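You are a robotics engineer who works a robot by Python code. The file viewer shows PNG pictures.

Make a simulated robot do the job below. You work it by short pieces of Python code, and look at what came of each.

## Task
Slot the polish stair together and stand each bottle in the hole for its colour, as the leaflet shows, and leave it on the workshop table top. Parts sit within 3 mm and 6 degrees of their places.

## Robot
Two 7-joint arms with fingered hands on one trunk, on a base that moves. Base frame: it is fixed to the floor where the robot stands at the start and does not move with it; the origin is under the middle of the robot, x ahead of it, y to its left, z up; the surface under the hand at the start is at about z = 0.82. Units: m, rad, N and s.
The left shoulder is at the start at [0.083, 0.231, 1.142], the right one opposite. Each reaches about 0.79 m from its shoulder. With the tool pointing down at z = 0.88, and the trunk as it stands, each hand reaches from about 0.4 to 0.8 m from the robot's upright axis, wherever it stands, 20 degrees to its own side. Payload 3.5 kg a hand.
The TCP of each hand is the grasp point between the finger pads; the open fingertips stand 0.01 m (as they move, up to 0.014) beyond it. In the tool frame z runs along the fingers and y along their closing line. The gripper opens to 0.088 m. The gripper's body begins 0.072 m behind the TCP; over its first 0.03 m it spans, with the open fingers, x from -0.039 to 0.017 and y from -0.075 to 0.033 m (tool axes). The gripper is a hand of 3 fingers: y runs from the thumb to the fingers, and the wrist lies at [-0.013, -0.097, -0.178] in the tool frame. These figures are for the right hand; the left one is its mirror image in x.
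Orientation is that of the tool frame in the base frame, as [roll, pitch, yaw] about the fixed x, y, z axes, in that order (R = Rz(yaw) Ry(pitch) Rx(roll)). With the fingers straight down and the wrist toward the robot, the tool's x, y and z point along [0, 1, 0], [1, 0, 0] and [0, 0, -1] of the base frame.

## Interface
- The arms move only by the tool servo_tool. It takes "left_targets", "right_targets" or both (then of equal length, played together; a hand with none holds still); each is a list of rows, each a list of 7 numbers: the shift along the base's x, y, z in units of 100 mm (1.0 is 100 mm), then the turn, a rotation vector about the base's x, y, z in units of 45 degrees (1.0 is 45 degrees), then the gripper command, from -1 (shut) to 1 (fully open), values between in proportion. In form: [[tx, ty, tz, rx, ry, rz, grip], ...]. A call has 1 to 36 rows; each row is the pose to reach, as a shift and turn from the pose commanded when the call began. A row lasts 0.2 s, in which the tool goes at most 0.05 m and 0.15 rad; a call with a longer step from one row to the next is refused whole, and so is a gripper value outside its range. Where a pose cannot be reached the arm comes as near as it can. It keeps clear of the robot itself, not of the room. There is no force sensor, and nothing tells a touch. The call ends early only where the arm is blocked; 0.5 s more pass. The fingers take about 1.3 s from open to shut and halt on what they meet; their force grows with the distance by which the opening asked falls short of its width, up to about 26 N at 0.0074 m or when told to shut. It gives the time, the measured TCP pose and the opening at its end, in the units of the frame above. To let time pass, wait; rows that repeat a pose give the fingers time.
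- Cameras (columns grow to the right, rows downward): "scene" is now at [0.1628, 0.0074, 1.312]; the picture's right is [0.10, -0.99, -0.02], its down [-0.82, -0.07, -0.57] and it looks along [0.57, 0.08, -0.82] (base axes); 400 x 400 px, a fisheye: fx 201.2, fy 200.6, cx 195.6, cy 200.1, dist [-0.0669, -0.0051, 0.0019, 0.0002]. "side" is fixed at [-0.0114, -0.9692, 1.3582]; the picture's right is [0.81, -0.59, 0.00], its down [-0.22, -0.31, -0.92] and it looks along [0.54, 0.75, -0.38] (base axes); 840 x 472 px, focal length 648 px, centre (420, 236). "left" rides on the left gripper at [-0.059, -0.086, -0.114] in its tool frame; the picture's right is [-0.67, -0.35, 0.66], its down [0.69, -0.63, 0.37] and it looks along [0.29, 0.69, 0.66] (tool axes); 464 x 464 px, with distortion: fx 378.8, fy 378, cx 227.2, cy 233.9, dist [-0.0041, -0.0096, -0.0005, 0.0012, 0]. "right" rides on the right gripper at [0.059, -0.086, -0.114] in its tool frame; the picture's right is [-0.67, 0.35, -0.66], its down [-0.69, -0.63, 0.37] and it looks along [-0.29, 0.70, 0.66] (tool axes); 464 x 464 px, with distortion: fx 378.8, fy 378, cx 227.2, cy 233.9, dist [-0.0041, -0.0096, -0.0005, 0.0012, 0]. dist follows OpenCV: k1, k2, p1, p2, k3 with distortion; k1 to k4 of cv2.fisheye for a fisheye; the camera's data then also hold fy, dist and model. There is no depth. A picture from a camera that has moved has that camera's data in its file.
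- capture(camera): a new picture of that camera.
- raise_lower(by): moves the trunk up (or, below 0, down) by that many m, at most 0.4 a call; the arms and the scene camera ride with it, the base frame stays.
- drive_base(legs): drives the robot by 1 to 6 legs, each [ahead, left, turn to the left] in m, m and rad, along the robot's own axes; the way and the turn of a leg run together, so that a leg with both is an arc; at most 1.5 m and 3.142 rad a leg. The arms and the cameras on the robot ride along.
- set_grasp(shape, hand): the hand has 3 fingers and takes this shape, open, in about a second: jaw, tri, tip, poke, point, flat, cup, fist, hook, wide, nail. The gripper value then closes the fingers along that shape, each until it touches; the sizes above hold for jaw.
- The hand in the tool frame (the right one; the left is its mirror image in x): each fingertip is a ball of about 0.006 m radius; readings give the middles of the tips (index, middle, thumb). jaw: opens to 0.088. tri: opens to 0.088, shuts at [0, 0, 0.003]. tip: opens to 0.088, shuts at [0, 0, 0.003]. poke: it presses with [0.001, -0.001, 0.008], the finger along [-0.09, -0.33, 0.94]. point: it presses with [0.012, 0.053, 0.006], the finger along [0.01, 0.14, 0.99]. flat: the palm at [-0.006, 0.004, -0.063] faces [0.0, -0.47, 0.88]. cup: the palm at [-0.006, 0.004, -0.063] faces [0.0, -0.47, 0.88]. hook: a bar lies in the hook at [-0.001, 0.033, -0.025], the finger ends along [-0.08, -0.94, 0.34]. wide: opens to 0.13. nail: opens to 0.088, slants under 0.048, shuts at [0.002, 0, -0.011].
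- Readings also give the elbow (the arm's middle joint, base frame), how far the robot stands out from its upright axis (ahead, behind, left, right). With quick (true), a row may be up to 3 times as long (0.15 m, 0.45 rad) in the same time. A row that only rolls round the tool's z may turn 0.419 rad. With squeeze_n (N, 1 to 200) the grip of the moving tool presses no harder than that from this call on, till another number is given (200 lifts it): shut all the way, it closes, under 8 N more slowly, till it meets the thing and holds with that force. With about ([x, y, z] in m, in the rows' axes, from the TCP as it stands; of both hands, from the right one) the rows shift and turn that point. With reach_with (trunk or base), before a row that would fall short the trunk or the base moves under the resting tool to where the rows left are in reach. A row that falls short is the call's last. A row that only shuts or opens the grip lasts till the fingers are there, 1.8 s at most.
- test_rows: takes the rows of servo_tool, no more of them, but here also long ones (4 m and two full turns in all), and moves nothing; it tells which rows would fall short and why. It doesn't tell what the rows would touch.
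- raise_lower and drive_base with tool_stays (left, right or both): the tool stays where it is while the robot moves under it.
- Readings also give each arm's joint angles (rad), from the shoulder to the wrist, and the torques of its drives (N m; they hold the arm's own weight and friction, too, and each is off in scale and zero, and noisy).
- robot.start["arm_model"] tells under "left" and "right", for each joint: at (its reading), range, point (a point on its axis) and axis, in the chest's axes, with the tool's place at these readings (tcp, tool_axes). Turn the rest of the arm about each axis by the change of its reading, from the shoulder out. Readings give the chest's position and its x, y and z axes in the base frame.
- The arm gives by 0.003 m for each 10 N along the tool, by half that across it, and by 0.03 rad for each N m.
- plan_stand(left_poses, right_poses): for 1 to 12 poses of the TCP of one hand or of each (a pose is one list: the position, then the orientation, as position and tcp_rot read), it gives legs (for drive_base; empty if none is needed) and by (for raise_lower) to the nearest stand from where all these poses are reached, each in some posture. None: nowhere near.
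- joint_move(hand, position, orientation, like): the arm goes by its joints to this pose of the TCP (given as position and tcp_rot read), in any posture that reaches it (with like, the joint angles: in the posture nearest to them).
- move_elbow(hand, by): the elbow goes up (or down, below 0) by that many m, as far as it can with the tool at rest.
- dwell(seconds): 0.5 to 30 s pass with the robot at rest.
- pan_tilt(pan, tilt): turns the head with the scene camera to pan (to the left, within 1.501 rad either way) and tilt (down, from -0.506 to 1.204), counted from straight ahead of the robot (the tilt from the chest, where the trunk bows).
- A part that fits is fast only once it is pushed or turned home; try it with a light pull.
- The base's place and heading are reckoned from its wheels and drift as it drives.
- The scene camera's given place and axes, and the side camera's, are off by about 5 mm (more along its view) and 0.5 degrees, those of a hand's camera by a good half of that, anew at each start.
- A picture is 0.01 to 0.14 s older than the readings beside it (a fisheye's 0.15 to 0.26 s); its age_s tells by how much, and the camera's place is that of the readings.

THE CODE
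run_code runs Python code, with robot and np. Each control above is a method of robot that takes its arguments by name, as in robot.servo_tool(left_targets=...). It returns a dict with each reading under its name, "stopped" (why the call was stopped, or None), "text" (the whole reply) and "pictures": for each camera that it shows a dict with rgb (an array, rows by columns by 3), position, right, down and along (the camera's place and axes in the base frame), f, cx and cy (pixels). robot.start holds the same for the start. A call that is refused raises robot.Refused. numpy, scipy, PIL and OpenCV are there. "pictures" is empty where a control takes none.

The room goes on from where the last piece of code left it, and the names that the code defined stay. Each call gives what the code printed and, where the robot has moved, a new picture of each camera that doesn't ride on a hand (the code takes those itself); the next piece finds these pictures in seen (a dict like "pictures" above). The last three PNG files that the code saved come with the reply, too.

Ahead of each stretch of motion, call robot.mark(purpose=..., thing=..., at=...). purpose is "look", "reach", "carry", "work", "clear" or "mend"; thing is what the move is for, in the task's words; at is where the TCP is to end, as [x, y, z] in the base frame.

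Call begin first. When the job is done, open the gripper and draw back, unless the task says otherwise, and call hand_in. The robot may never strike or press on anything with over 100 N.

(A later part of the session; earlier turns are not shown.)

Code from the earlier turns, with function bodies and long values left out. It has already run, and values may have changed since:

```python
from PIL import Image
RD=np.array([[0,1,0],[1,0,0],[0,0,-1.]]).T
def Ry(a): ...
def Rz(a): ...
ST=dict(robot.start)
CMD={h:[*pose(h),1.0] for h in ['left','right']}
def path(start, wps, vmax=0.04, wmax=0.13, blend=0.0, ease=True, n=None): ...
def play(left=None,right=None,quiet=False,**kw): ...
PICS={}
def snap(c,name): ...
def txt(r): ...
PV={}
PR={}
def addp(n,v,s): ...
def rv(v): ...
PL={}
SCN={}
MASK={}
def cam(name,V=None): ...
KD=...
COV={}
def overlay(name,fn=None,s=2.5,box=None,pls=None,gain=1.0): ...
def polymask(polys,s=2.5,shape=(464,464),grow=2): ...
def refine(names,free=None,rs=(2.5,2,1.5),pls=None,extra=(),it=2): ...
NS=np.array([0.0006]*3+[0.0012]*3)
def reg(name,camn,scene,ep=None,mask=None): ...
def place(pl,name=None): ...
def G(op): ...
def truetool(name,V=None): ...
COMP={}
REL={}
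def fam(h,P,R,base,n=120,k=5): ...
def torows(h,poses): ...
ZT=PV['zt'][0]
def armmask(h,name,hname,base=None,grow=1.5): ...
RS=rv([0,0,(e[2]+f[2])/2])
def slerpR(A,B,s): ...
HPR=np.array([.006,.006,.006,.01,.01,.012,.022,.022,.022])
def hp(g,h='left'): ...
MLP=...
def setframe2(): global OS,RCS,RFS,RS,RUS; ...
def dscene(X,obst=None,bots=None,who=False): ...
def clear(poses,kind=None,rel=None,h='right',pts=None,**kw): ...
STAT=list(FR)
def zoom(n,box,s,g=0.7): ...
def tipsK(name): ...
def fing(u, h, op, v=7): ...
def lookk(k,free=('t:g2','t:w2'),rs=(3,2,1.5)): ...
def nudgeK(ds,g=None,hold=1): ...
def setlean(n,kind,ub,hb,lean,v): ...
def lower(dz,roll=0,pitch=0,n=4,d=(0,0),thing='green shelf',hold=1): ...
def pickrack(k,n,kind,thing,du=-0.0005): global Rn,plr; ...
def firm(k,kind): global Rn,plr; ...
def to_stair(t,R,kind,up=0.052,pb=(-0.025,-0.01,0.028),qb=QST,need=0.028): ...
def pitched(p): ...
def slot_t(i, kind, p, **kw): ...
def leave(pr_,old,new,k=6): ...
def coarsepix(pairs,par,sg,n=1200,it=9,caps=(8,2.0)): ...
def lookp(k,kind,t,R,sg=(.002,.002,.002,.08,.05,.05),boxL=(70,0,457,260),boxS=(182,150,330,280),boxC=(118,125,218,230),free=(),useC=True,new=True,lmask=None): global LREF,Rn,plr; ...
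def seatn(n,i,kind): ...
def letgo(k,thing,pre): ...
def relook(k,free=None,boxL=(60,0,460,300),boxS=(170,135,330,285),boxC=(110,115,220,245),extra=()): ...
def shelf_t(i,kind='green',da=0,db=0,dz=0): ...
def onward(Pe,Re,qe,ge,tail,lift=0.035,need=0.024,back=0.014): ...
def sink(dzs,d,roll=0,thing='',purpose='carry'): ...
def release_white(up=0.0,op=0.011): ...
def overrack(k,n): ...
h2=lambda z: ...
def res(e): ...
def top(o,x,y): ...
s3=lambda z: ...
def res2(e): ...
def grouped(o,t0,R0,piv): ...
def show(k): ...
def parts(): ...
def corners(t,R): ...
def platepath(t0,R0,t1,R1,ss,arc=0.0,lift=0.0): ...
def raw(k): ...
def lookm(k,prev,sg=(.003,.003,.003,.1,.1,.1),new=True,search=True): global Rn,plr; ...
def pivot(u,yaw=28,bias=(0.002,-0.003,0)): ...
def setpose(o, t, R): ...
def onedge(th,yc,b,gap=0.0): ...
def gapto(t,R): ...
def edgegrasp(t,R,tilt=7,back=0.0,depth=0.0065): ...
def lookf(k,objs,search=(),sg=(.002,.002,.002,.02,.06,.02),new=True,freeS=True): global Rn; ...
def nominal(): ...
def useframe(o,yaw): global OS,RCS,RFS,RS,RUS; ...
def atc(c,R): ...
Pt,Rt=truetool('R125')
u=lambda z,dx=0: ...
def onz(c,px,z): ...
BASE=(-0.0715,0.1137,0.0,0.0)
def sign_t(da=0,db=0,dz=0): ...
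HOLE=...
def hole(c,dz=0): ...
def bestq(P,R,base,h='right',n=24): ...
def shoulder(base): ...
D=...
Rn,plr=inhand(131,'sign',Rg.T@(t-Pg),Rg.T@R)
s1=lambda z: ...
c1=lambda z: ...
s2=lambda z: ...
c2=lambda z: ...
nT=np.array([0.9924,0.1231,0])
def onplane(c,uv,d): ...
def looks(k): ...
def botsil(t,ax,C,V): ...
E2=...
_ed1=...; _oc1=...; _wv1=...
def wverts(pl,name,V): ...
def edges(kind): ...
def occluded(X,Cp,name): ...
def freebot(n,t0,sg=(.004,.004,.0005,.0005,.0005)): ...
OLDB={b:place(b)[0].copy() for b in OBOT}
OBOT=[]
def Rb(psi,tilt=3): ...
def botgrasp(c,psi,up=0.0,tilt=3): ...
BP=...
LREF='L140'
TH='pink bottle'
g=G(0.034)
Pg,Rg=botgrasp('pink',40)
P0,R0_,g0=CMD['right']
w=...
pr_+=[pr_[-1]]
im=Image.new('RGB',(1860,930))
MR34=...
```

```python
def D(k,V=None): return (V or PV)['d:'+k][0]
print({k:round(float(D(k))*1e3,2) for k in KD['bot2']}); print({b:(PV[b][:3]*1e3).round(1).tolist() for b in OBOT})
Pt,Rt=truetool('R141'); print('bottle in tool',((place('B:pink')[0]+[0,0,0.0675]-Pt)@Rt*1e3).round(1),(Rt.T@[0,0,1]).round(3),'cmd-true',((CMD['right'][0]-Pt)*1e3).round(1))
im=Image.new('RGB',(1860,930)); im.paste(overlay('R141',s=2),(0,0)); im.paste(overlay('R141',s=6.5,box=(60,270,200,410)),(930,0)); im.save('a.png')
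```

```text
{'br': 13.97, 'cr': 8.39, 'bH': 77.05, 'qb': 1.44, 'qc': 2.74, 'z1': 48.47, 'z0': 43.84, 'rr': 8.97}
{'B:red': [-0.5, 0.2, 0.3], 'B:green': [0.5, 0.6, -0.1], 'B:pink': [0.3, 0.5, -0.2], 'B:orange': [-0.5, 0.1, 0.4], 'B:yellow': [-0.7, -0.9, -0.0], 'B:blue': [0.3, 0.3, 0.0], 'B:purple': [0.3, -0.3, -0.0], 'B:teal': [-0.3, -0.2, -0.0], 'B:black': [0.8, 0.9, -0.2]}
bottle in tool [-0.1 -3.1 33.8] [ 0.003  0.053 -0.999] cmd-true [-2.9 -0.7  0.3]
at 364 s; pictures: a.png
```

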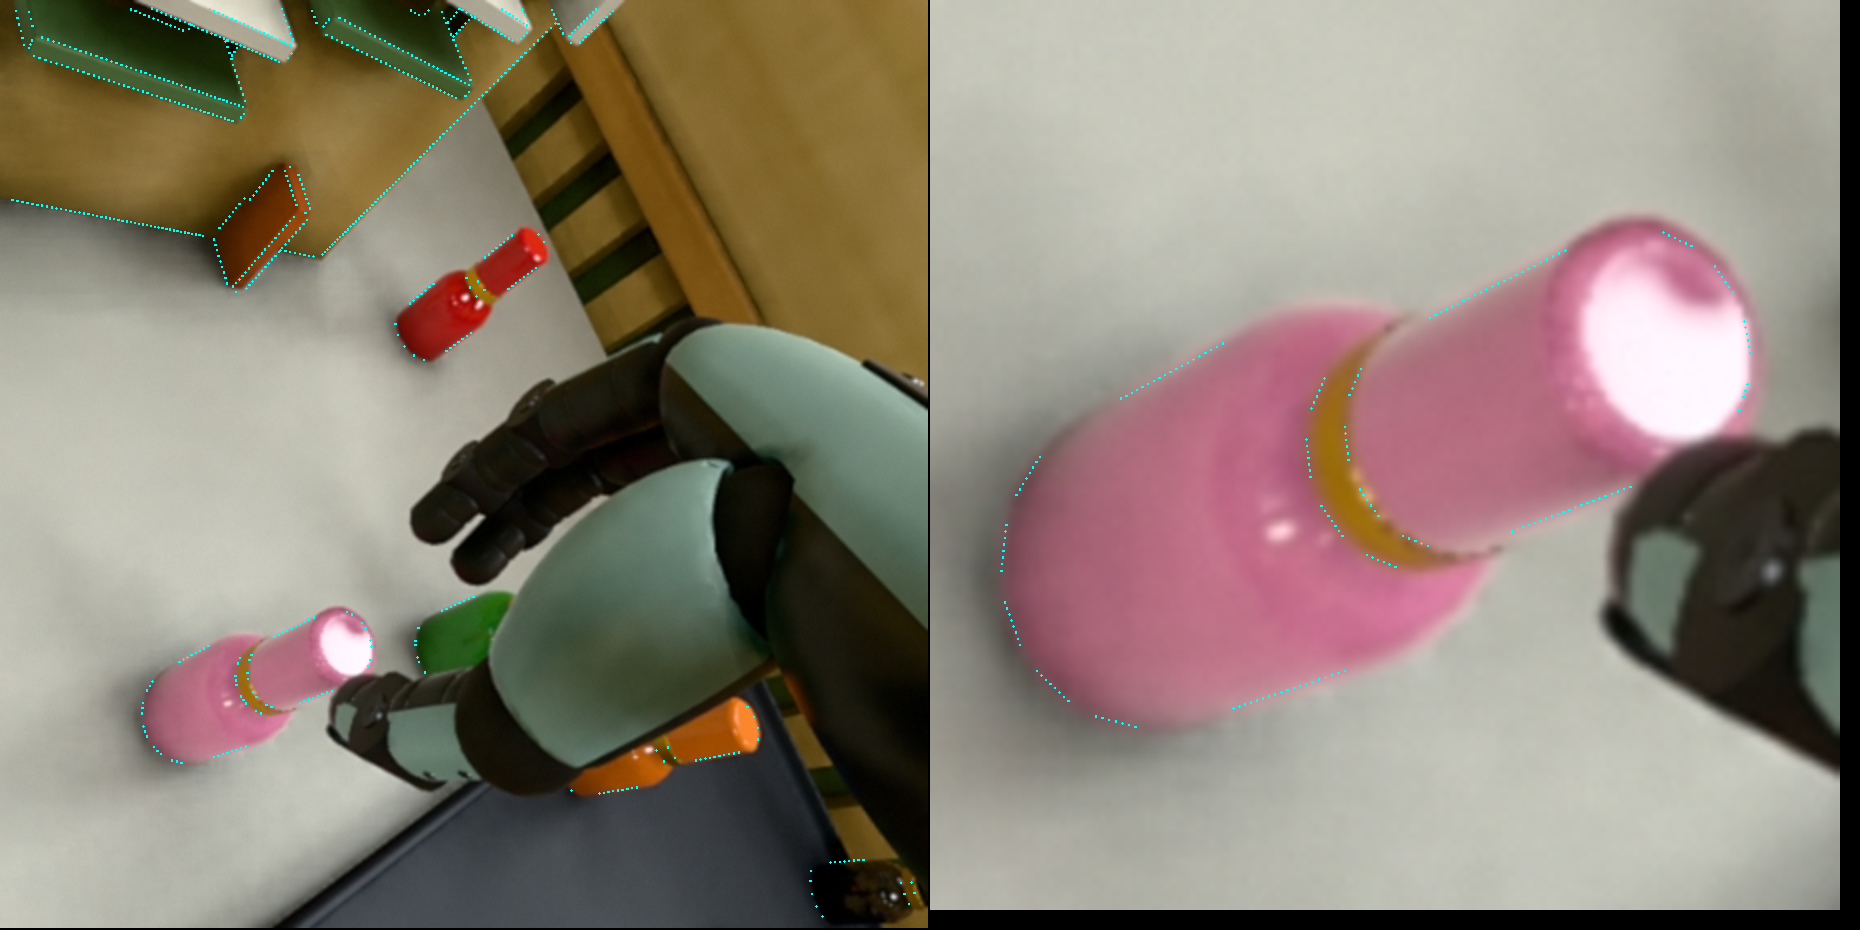

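```python
for k,v in dict(br=.01402,cr=.0085,qc=.0017,qb=.0016).items(): PV['d:'+k][0]=v
refine(['R141','S140'],free=lambda n:n in['pic:R141']+OBOT,rs=(1.5,1.5))
def godown(c,psi,name,f=0.8,tilt=3):
    Pg,Rg=botgrasp(c,psi,tilt=tilt); Pt,Rt=truetool(name); P0,R0_,g=CMD['right']; Pc=Pg+f*(P0-Pt); h=P0[2]-Pc[2]
    return [(Pc+(P0-Pc)*[a,a,s],Rg,g) for a,s in((0.4,0.8),(0,0.45),(0,0.17),(0,0.03),(0,0))]
pr_=godown('pink',40,'R141')
robot.mark(purpose='reach',thing=TH,at=[float(x) for x in pr_[-1][0]]); play(right=pr_)
def overbot(k,c,mask=None,others=True):
    n='R%d'%k; snap('right',n); b='B:'+c; sc_=OBOT+STAT if others else [b]; reg(n,'right',sc_,None,MR34 if mask is None else mask); PR['pic:'+n]=(np.zeros(6),NS*1.5)
    coarsepix([(n,o) for o in sc_],'pic:'+n,(.002,.002,.0015,.002,.002,.002))
    refine([n],free=lambda m:m=='pic:'+n,rs=(2.5,2)); refine([n],free=lambda m:m in('pic:'+n,b),rs=(2,1.5))
    Pt,Rt=truetool(n); print('bottle in tool',((place(b)[0]+[0,0,0.0675]-Pt)@Rt*1e3).round(1),'cmd-true',((CMD['right'][0]-Pt)*1e3).round(1),'moved',(PV[b][:3]*1e3).round(1),ST['right_fingertips'],'elbow',ST['right_elbow'])
    im=Image.new('RGB',(1860,930)); im.paste(overlay(n,s=2,gain=1.3),(0,0)); im.paste(overlay(n,s=5,box=(60,240,246,426),gain=1.3),(930,0)); im.save('a.png'); return n
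Rn=overbot(142,'pink')
```

```text
R141 n 450 med px 0.32 in1 0.91 pic mm [0.23 0.9  0.6 ] deg [-0.05 -0.02 -0.04]
S140 n 572 med px 0.15 in1 0.97 pic mm [0. 0. 0.] deg [0. 0. 0.]
right pos [0.4432 0.0087 0.8887] err mm [-1.5  0.5 -0.1] rot err deg [ 0.29  0.01 -0.05] open 0.0334 q [1.038, 0.949, -0.836, 1.986, 1.335, -1.288, 0.84]
t 364.9
R142 n 277 med px 0.39 in1 0.82 pic mm [ 1.25  0.13 -0.59] deg [-0.07  0.07 -0.06]
R142 n 277 med px 0.36 in1 0.83 pic mm [ 1.14 -0.26 -0.47] deg [-0.    0.04 -0.05]
bottle in tool [-1.9  2.5  0.1] cmd-true [-0.4  0.  -0.4] moved [0.1 0.7 0.4] [[0.0042, 0.0225, 0.0025], [-0.0086, 0.0228, 0.0036], [-0.0003, -0.0239, 0.0029]] elbow [0.2218, -0.3153, 1.0246]
at 365 s; pictures: scene, side, a.png
```

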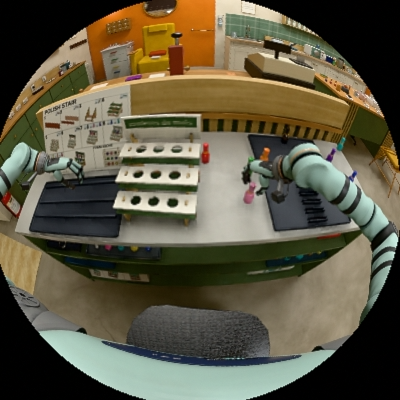

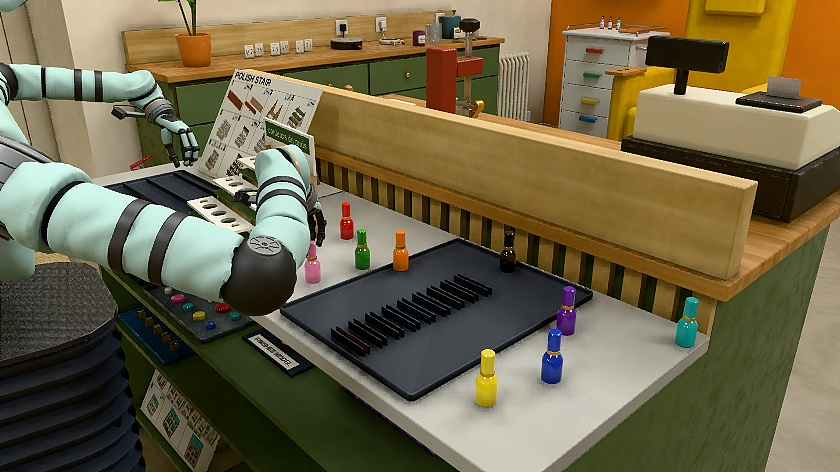

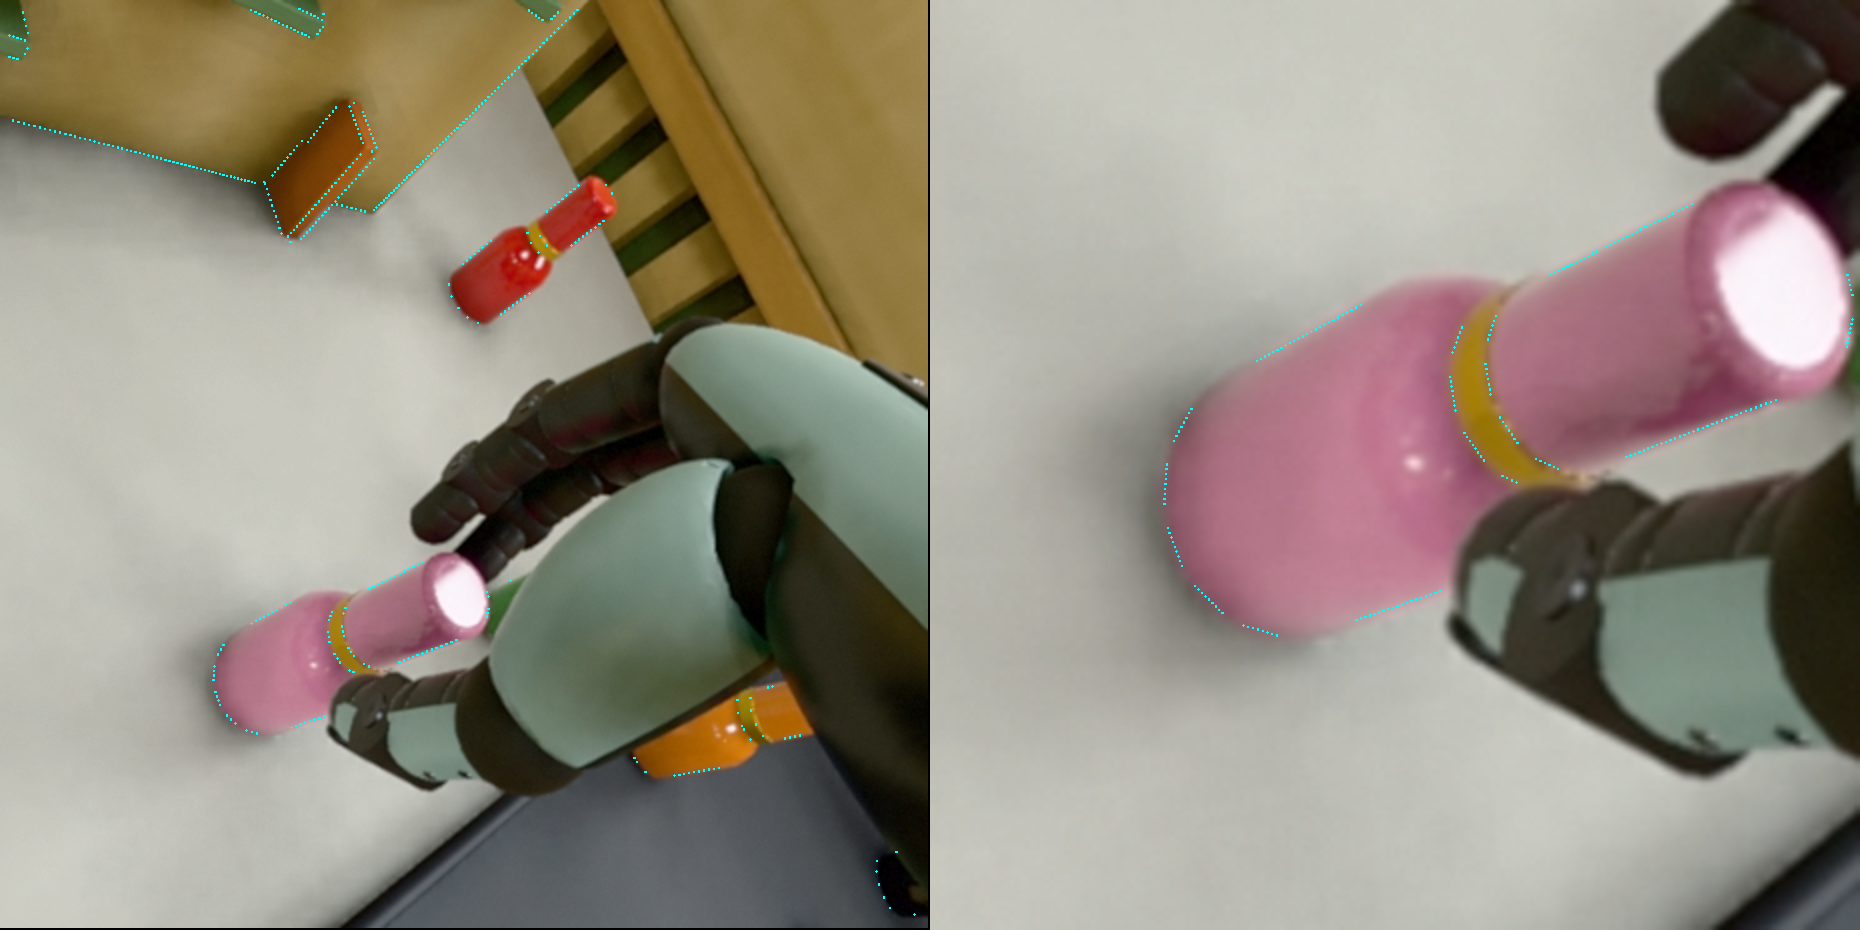

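```python
P0,R0_,g=CMD['right']; P1=P0+R0_@[0,0.001,0]
play(right=[(P1,R0_,G(0.024)),(P1,R0_,-1.0)],squeeze_n=10); print(ST['right_fingertips'])
robot.mark(purpose='carry',thing=TH,at=[float(x) for x in P1+[0,0,0.03]])
play(right=[(P1+[0,0,z],R0_,-1.0) for z in(0.003,0.011,0.022,0.029,0.03)]); print(ST['right_fingertips'])
snap('right','R143'); snap('side','S143')
im=Image.new('RGB',(1860,930)); im.paste(zoom('R143',(0,0,464,464),2,0.8),(0,0)); im.paste(zoom('S143',(270,190,370,290),9,0.8),(930,0)); im.save('a.png')
```

```text
right pos [0.4459 0.0072 0.8873] err mm [ 0.4 -1.6 -1.5] rot err deg [ 0.29  0.01 -0.05] open 0.013 q [1.04, 0.946, -0.836, 1.981, 1.333, -1.288, 0.838]
t 366.5
[[0.0042, 0.01, 0.0031], [-0.009, 0.011, 0.0027], [0.0003, -0.0139, 0.0026]]
right pos [0.4474 0.0085 0.9178] err mm [ 1.9 -0.3 -1. ] rot err deg [ 0.21 -0.07 -0.05] open 0.0121 q [1.103, 0.972, -0.822, 1.995, 1.415, -1.333, 0.864]
t 367.7
[[0.0047, 0.0094, 0.0034], [-0.009, 0.011, 0.0027], [0.0003, -0.0139, 0.0026]]
at 368 s; pictures: scene, side, a.png
```

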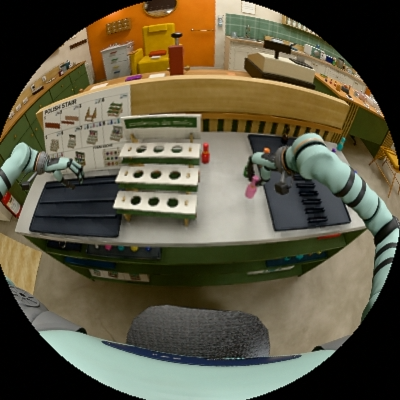

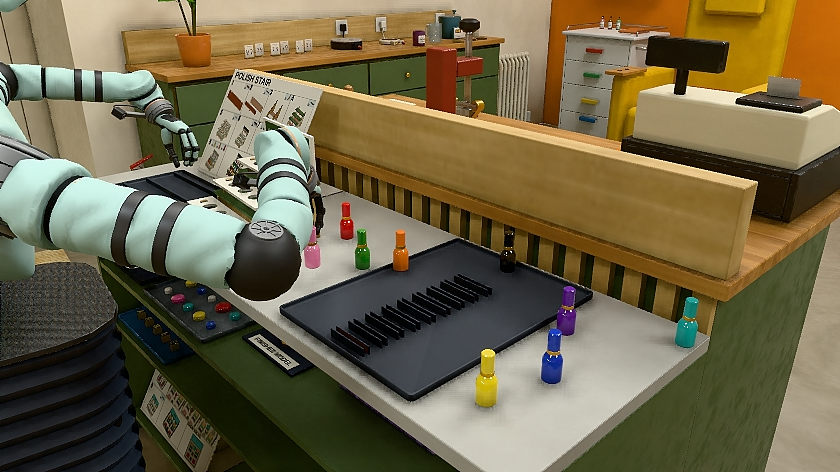

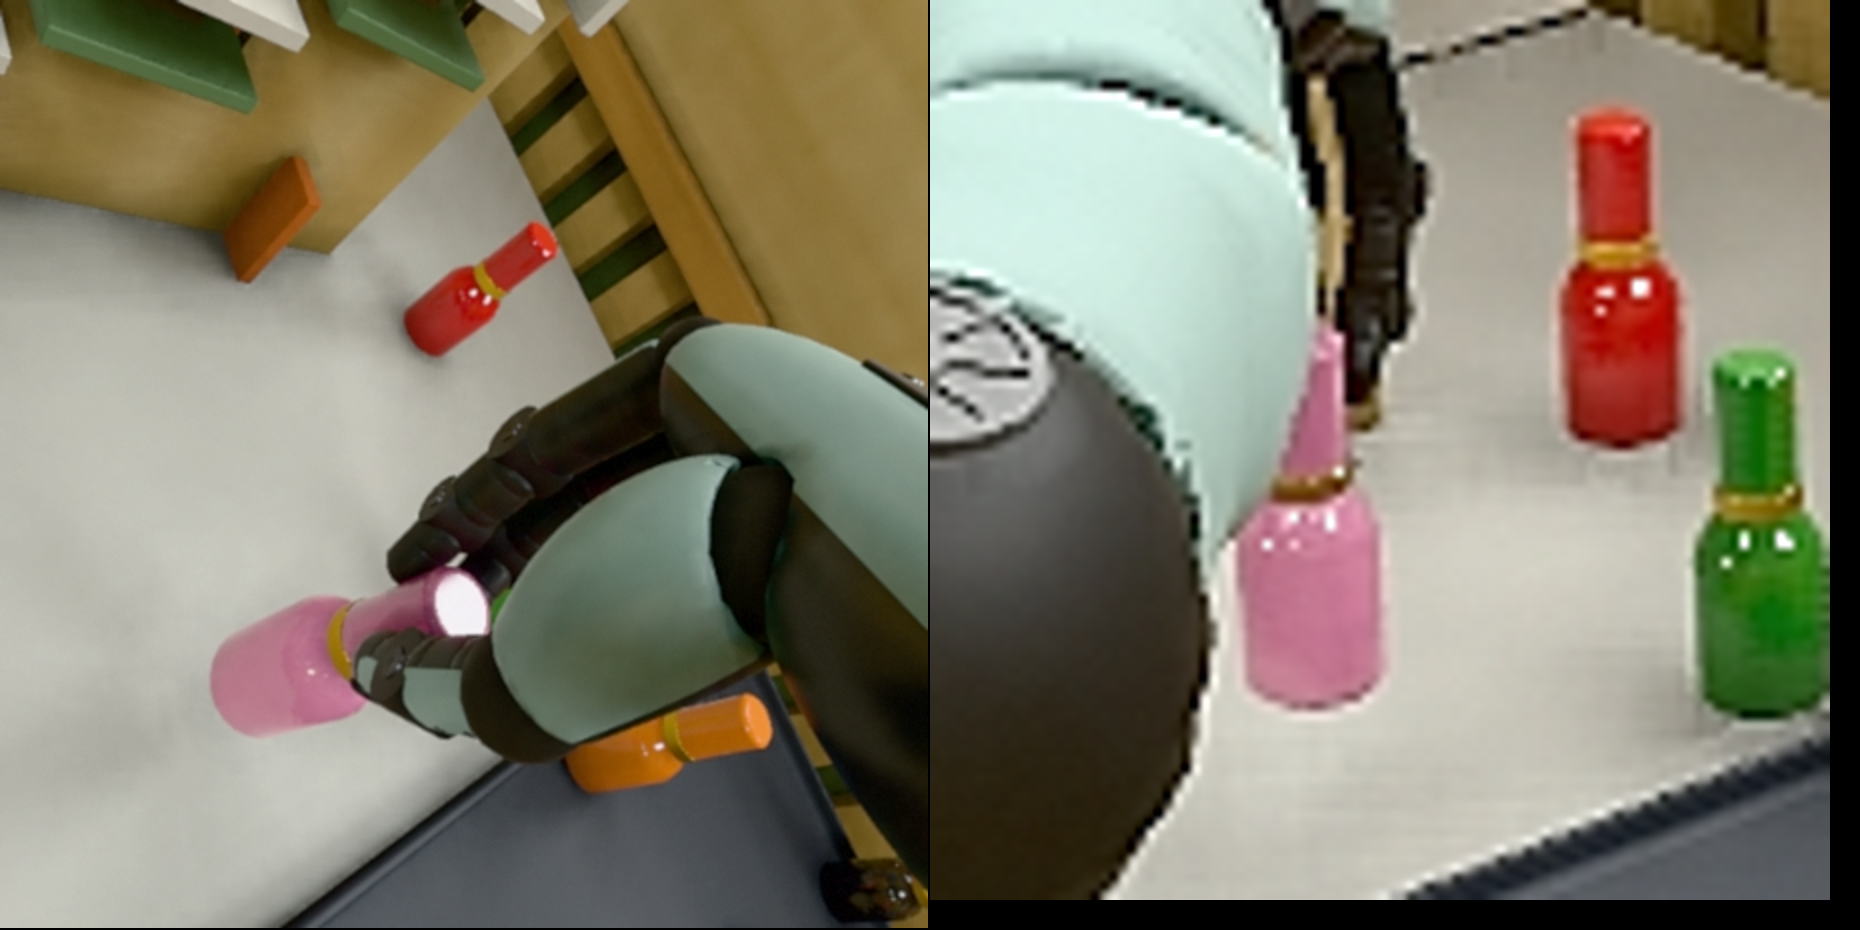

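```python
MRB=polymask([[(384,560),(392,540),(415,522),(420,495),(440,475),(490,440),(500,415),(530,403),(655,340),(690,315),(730,318),(830,345),(928,395),(928,880),(880,820),(810,740),(775,670),(580,750),(535,767),(495,755),(470,735),(440,742),(395,720),(352,682),(358,645),(380,628),(420,628),(470,636),(492,630),(492,600),(480,575),(455,562),(430,570),(402,587)]],s=2,grow=2)
BOT0=(np.array([-0.0015,0.0,0.0]),np.array([0,0.052,-0.9986]))
def heldbot(pl,p0=None,ax0=None):
    p0=BOT0[0] if p0 is None else p0; ax0=BOT0[1] if ax0 is None else ax0
    addp(pl,np.zeros(5),(.0015,.0015,.002,.1,.1)); x=np.cross([0,1.,0],ax0); x/=np.linalg.norm(x); R0=np.c_[x,np.cross(ax0,x),ax0]
    def rel(V):
        e=V[pl]; R=rv([e[3],e[4],0])@R0; return p0+e[:3]-0.0675*R[:,2],R
    hn=lambda name: name if PICS[name]['cam']=='right' else COMP[name]['right']
    def fn(V,name):
        P,R=truetool(hn(name),V); t,Rr=rel(V); return P+R@t,R@Rr
    PL[pl]=('bot2',fn,lambda name:[pl,'pic:'+hn(name)]); REL[pl]=rel
def pbot(pl):
    t,R=REL[pl](PV); print('pinch point in tool mm',((t+0.0675*R[:,2])*1e3).round(1),'bottom',(t*1e3).round(1),'lean x,y deg',np.degrees(R[:2,2]).round(1),'open',ST['right_opening'],ST['right_fingertips'])
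def inhandb(k,new=True):
    global Rn,plr
    Rn,plr='R%d'%k,'h:b%d'%k
    if new: snap('right',Rn)
    heldbot(plr); reg(Rn,'right',[plr],None,MRB)
    print('coarse',round(coarsepix([(Rn,plr)],plr,(.001,.001,.0015,.05,.05),caps=(10,2)),2))
    refine([Rn],free=lambda n:n==plr,rs=(2.5,2,1.5),pls=[plr]); pbot(plr); print('sd',COV[plr].round(4))
inhandb(143,new=False); overlay('R143','a.png',s=5,box=(80,250,280,400))
def clearb(poses,rel=None,skip=None):
    out=[]; m=9
    for p,r,g in poses:
        X=p+hp(G(0.013) if g==-1 else g,'right')@r.T; rad=HPR.copy()
        if rel is not None: ti,Ri=rel; X=np.r_[X,p+r@ti+BP@(r@Ri).T]; rad=np.r_[rad,np.full(len(BP),0.003)]
        ds={k:(v-rad) for k,v in dscene(X,bots=[b for b in OBOT if b!=skip]).items()}
        n_=X@nT; ds['wall']=np.hypot(np.maximum(0,0.808-n_),np.maximum(0,X[:,2]-1.06))-rad
        k=min(ds,key=lambda k:ds[k].min()); out.append('%d%s%s'%(ds[k].min()*1e3,'h' if ds[k].argmin()<len(HPR) else 'p',k[-5:]))
    print(' '.join(out))
def holepose(c,dz,psi,pl=None):
    ti,Ri=REL[pl or plr](PV); R=Rb(psi); a=R@Ri[:,2]; v=np.cross(a,[0,0,1.]); R=rv(v/np.linalg.norm(v)*np.arcsin(np.linalg.norm(v)))@R
    return holec(c,dz)-R@ti,R
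def holec(c,dz=0):
    i,b=HOLE[c]; t,R=place('s:w%d'%(i+1)); X=t+R@[-b,0.028,0]; X[2]=ZT+0.046+0.036*i+dz; return X
print(holec('pink'),hole('pink'),holec('purple'),hole('purple'))
Ph,Rh=holepose('pink',0.031,84); P0,R0_,_=CMD['right']
w=[(np.r_[P0[:2]+[0.004,0.012],1.00],slerpR(R0_,Rh,0.2),-1.0),(Ph+RS@[-0.018,-0.13,0.03],slerpR(R0_,Rh,0.8),-1.0),(Ph+RS@[-0.002,-0.012,0.02],Rh,-1.0,0.035),(Ph,Rh,-1.0,0.014)]
pr_=path(CMD['right'],w,vmax=0.045,blend=1.0); pr_+=[pr_[-1]]
clearb(pr_,REL[plr](PV),'B:pink'); print(txt(robot.test_rows(right_targets=torows('right',pr_))),len(pr_))
```

```text
coarse 0.23
R143 n 39 med px 0.21 in1 0.95 pic mm [0. 0. 0.] deg [0. 0. 0.]
pinch point in tool mm [-2.7 -0.9 -0.9] bottom [-1.2 -2.5 66.6] lean x,y deg [-1.3  1.4] open 0.0121 [[0.0047, 0.0094, 0.0034], [-0.009, 0.011, 0.0027], [0.0003, -0.0139, 0.0026]]
sd [0.0003 0.0004 0.0006 0.004  0.0027]
[0.4924 0.2686 0.9392] [0.4926 0.2683 0.9392] [0.4911 0.3186 0.9392] [0.4913 0.3183 0.9392]
45ptable 81pgreen 91pgreen 74h:sign 48ps:w3 32ps:w3 32ps:cR 30ps:cR 28ps:w3 21ps:w3 11ps:w3 8ps:w3 8ps:w3
every row is in reach 13
at 368 s; pictures: scene, side, a.png
```

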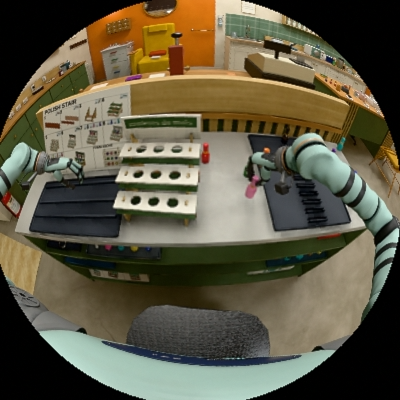

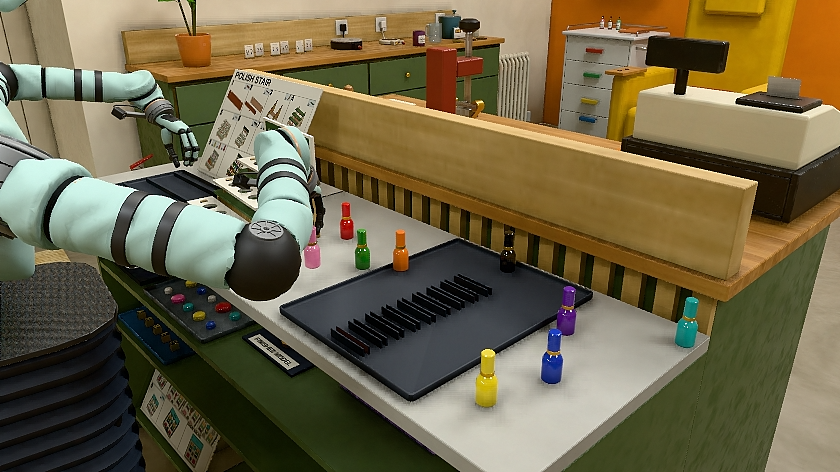

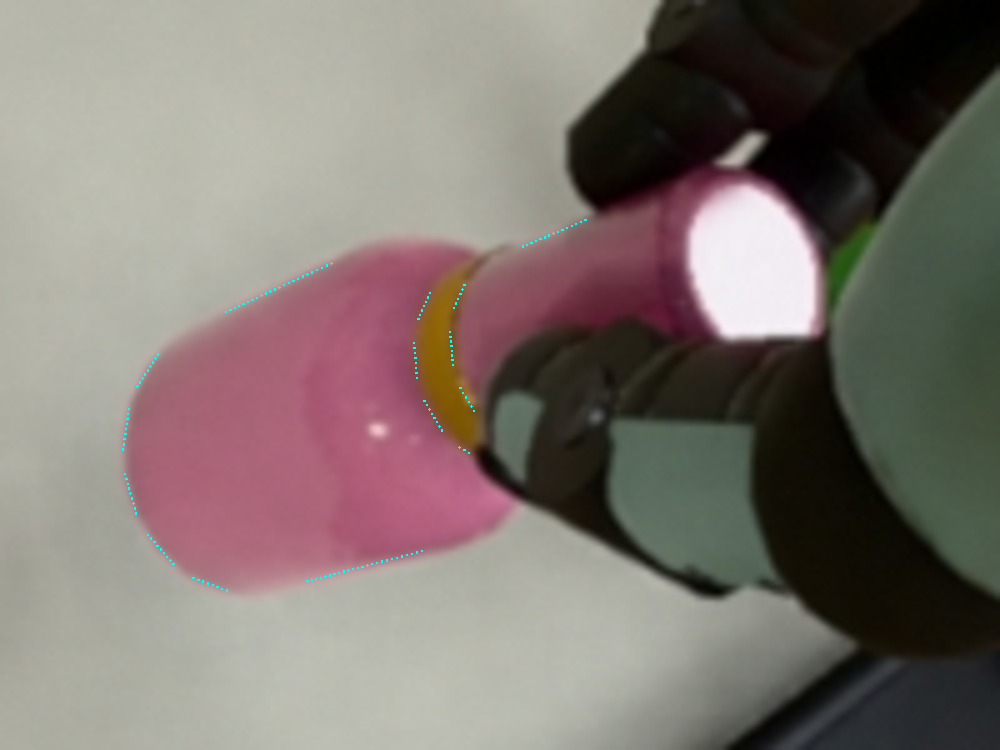

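```python
OBOT.remove('B:pink'); INS=[]
robot.mark(purpose='carry',thing=TH,at=[float(x) for x in Ph]); play(right=pr_); print(ST['right_elbow'])
USE=dict(L=True,S=True)
def lookb(k,c,new=True,boxL=(60,0,330,200),boxS=(180,110,330,240)):
    global Rn,plr
    Rn,Ln_,Sn,p='R%d'%k,'L%d'%k,'S%d'%k,'h:b%d'%k
    if new:
        for c_,n in(('right',Rn),('left',Ln_),('side',Sn)): snap(c_,n)
    e0=PV[plr].copy(); heldbot(p); PV[p][:]=e0; plr=p; sc_=STAT+INS
    reg(Rn,'right',[p]+sc_,None,MRB); PR['pic:'+Rn]=(np.zeros(6),NS*1.5); PV['pic:'+Rn][:]=PICOFF
    coarsepix([(Rn,p)],p,(.0007,.0007,.001,.03,.03),caps=(8,2)); refine([Rn],free=lambda n:n==p,rs=(2.5,2),pls=[p]) 
    ns=[Rn]; pairs=[(Rn,o) for o in sc_]
    if USE['L']:
        reg(Ln_,'left',[p]+sc_); COMP[Ln_]={'right':Rn}; PR['pic:'+Ln_]=(PV['pic:'+LREF].copy(),NS*2); PV['pic:'+Ln_][:]=PV['pic:'+LREF]; MASK[Ln_]=armmask('right',Ln_,Rn,MLP)
        refine([Ln_],free=lambda n:n=='pic:'+Ln_,rs=(3,2),pls=sc_); ns.append(Ln_); pairs.append((Ln_,p))
    reg(Sn,'side',[p]+sc_); COMP[Sn]={'right':Rn}; MASK[Sn]=armmask('right',Sn,Rn)
    if USE['S']: ns.append(Sn); pairs.append((Sn,p))
    print('search',round(coarsepix(pairs,'pic:'+Rn,(.002,.002,.002,.002,.002,.002)),2)); PR['pic:'+Rn]=(PICOFF.copy(),NS*2)
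    PR['stair']=(PV['stair'].copy(),np.array([.001,.001,.0001,.001,.001,.005]))
    refine(ns,free=lambda n:n in[p,'pic:'+Rn,'pic:'+Ln_],rs=(2.5,2,1.5)); pbot(p)
    t,R=place(p,Rn); print('BOTTOM off (a,b,h)',((t-holec(c))@RS*1e3).round(2),'lean (a,b) deg',np.degrees(R[:,2]@RS)[:2].round(2),'cmd-true',((CMD['right'][0]-truetool(Rn)[0])*1e3).round(1),'elbow',ST['right_elbow'])
    im=Image.new('RGB',(1860,1400)); im.paste(overlay(Rn,s=2,gain=1.2),(0,0))
    if USE['L']: im.paste(overlay(Ln_,s=min(930/(boxL[2]-boxL[0]),700/(boxL[3]-boxL[1])),box=boxL),(930,0))
    im.paste(overlay(Sn,s=min(930/(boxS[2]-boxS[0]),700/(boxS[3]-boxS[1])),box=boxS),(930,700)); im.paste(overlay(Rn,s=4.6,box=(50,310,250,412),gain=1.2),(0,930)); im.save('a.png')
PICOFF=np.zeros(6)
lookb(144,'pink')
```

```text
right pos [0.4897 0.2708 1.0373] err mm [-0.1  1.1  0.5] rot err deg [0.08 0.16 0.05] open 0.0095 q [1.754, 0.178, -0.826, 0.86, 1.984, -1.524, -0.063]
t 371.2
[0.305, -0.0459, 1.1355]
R144 n 36 med px 0.23 in1 0.92 pic mm [0. 0. 0.] deg [0. 0. 0.]
L144 n 1172 med px 0.19 in1 0.93 pic mm [-0.47 -0.69 -0.19] deg [ 0.11 -0.11  0.03]
search 0.25
R144 n 874 med px 0.22 in1 0.96 pic mm [-1.65 -0.81  0.21] deg [ 0.27 -0.21  0.22]
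L144 n 1165 med px 0.19 in1 0.96 pic mm [-0.41 -0.71 -0.15] deg [ 0.11 -0.1   0.03]
S144 n 467 med px 0.15 in1 0.96 pic mm [0. 0. 0.] deg [0. 0. 0.]
pinch point in tool mm [-3.7 -0.2 -0.2] bottom [-3.  -3.  67.3] lean x,y deg [-0.6  2.4] open 0.0095 [[0.0055, 0.0091, 0.0033], [-0.0088, 0.0111, 0.0042], [-0.0012, -0.0129, 0.0028]]
BOTTOM off (a,b,h) [ 2.41 -0.26 31.45] lean (a,b) deg [-0.87  1.27] cmd-true [-0.3 -0.7 -1.1] elbow [0.305, -0.0459, 1.1355]
at 371 s; pictures: scene, side, a.png
```

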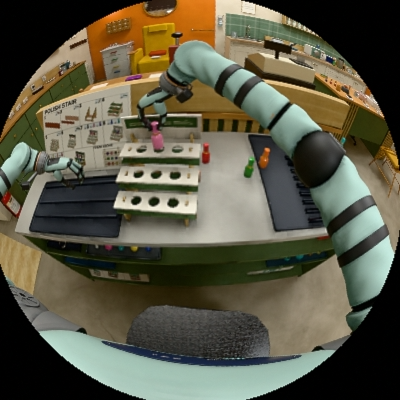

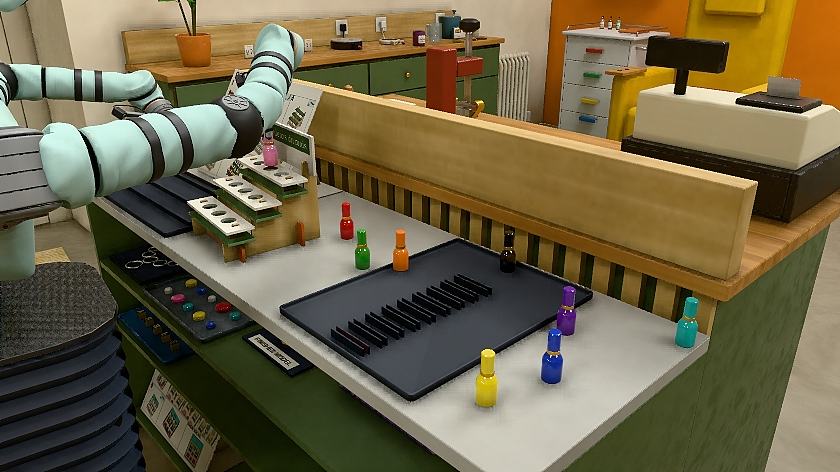

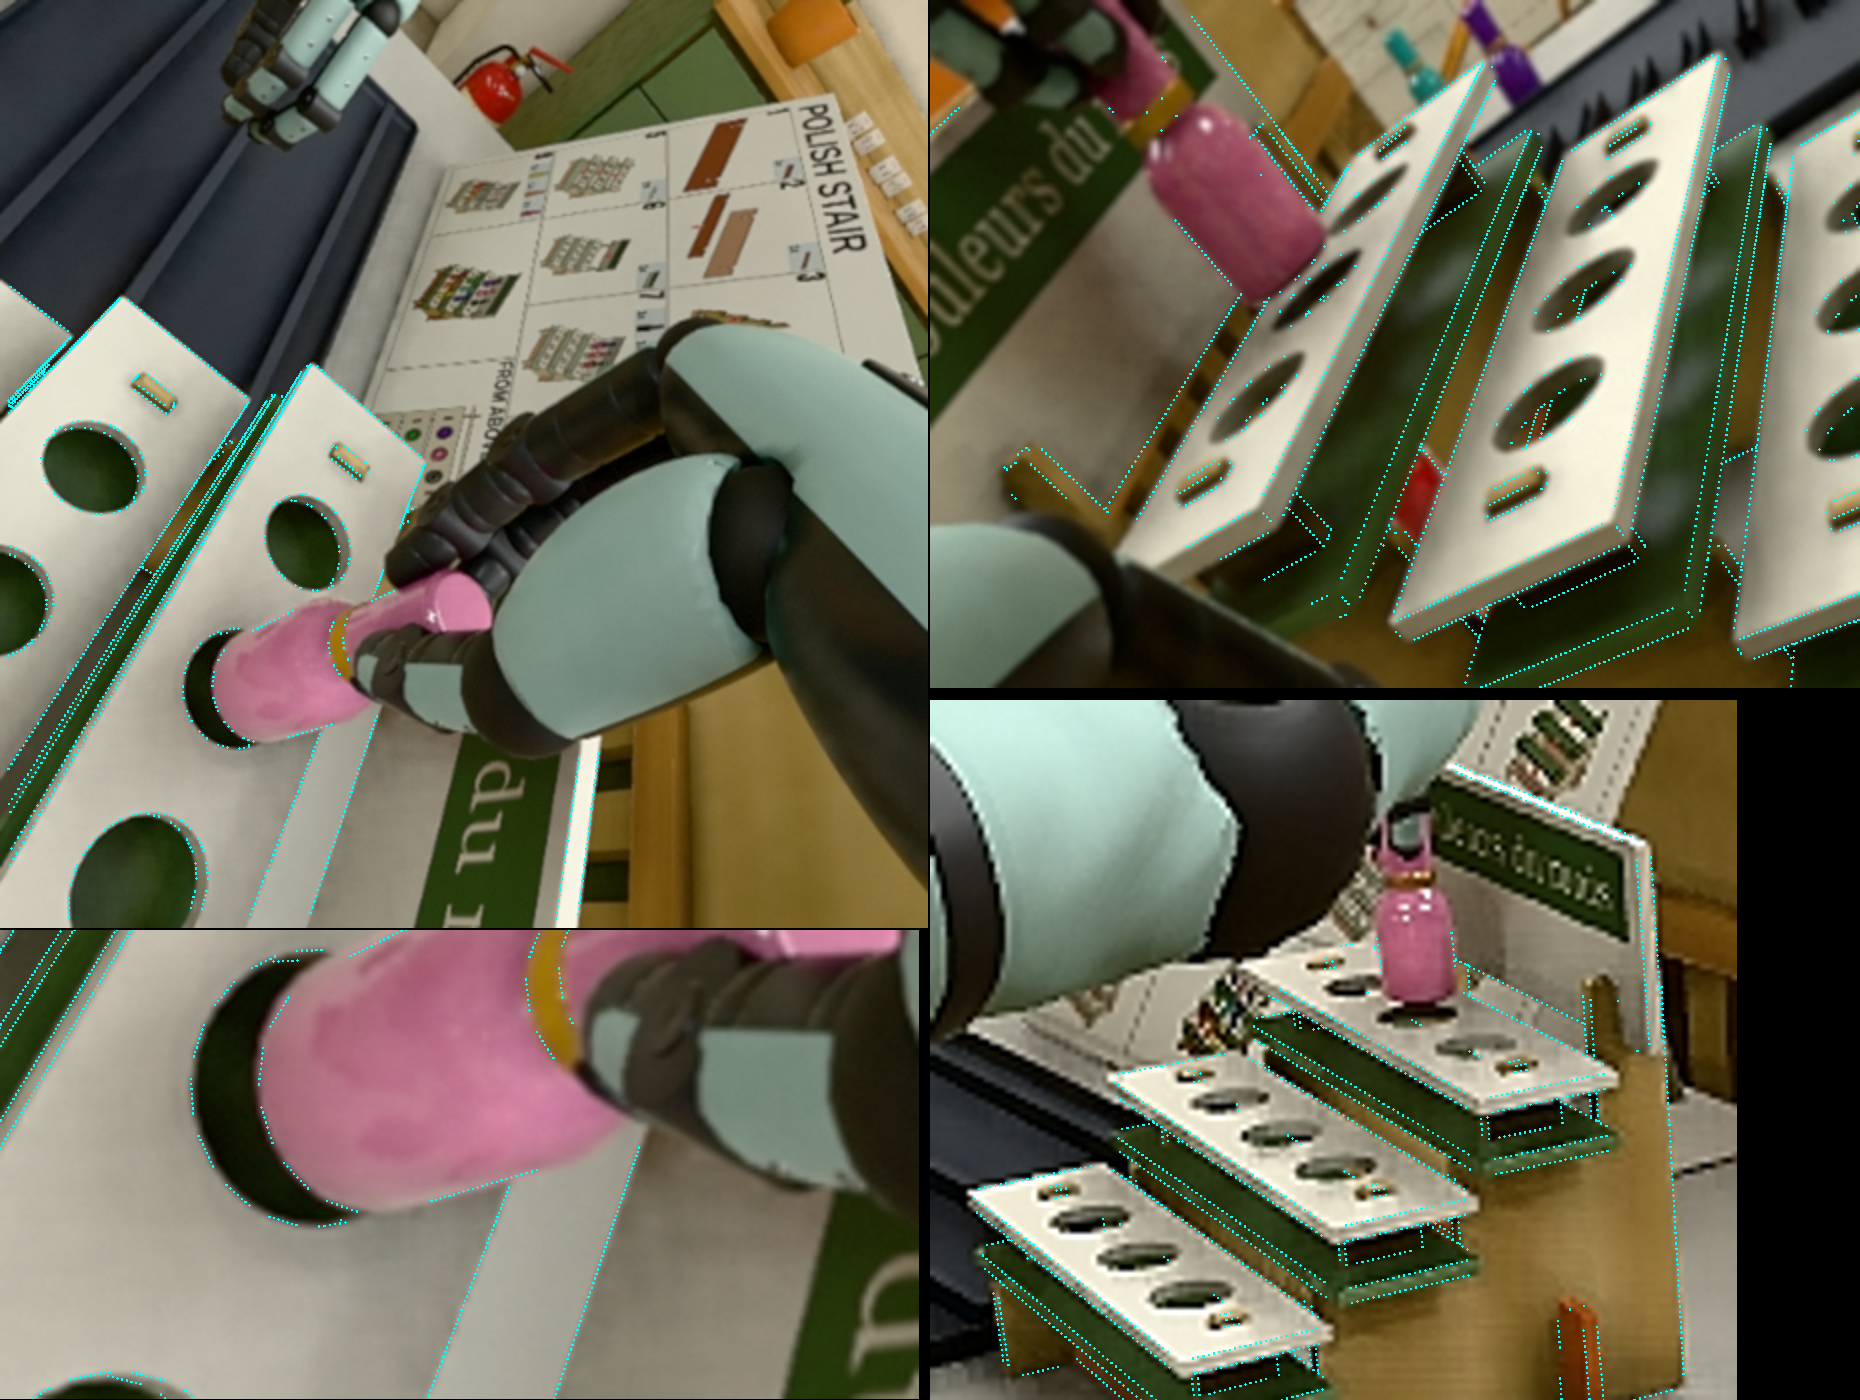

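```python
def sinkb(c,dz_end,rows,lat=(0.55,0.9,1.0),f=1.0):
    t,R=place(plr,Rn); off=t-holec(c); P0,R0_,g=CMD['right']; d=-f*np.r_[(off+R[:,2]*0.012)[:2],0]; dzt=off[2]-dz_end
    pr_=[(P0+d*(lat[i] if i<len(lat) else 1)-[0,0,dzt*s],R0_,g) for i,s in enumerate(rows)]; pr_+=[pr_[-1]]
    robot.mark(purpose='carry',thing=TH,at=[float(x) for x in pr_[-1][0]]); play(right=pr_)
sinkb('pink',0.019,(0.08,0.25,0.55,0.85,1.0))
lookb(145,'pink')
```

```text
right pos [0.4865 0.2707 1.0237] err mm [-1.   1.  -0.7] rot err deg [0.02 0.11 0.1 ] open 0.0095 q [1.721, 0.182, -0.834, 0.894, 1.96, -1.501, -0.061]
t 372.5
R145 n 31 med px 0.21 in1 0.87 pic mm [0. 0. 0.] deg [0. 0. 0.]
L145 n 1144 med px 0.20 in1 0.93 pic mm [-0.49 -0.64 -0.23] deg [ 0.12 -0.11  0.02]
search 0.25
R145 n 924 med px 0.22 in1 0.96 pic mm [-1.31 -1.72 -0.96] deg [ 0.29 -0.31  0.16]
L145 n 1132 med px 0.20 in1 0.95 pic mm [-0.5  -0.64 -0.2 ] deg [ 0.12 -0.11  0.02]
S145 n 456 med px 0.14 in1 0.97 pic mm [0. 0. 0.] deg [0. 0. 0.]
pinch point in tool mm [-4.2 -0.7 -0.1] bottom [-3.1 -2.9 67.3] lean x,y deg [-0.9  1.8] open 0.0095 [[0.0055, 0.0091, 0.0033], [-0.0088, 0.0111, 0.0042], [-0.0012, -0.0129, 0.0028]]
BOTTOM off (a,b,h) [ 0.31 -0.35 17.4 ] lean (a,b) deg [-0.64  0.59] cmd-true [-0.3 -0.4  0.5] elbow [0.3074, -0.0478, 1.1284]
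at 373 s; pictures: scene, side, a.png
```

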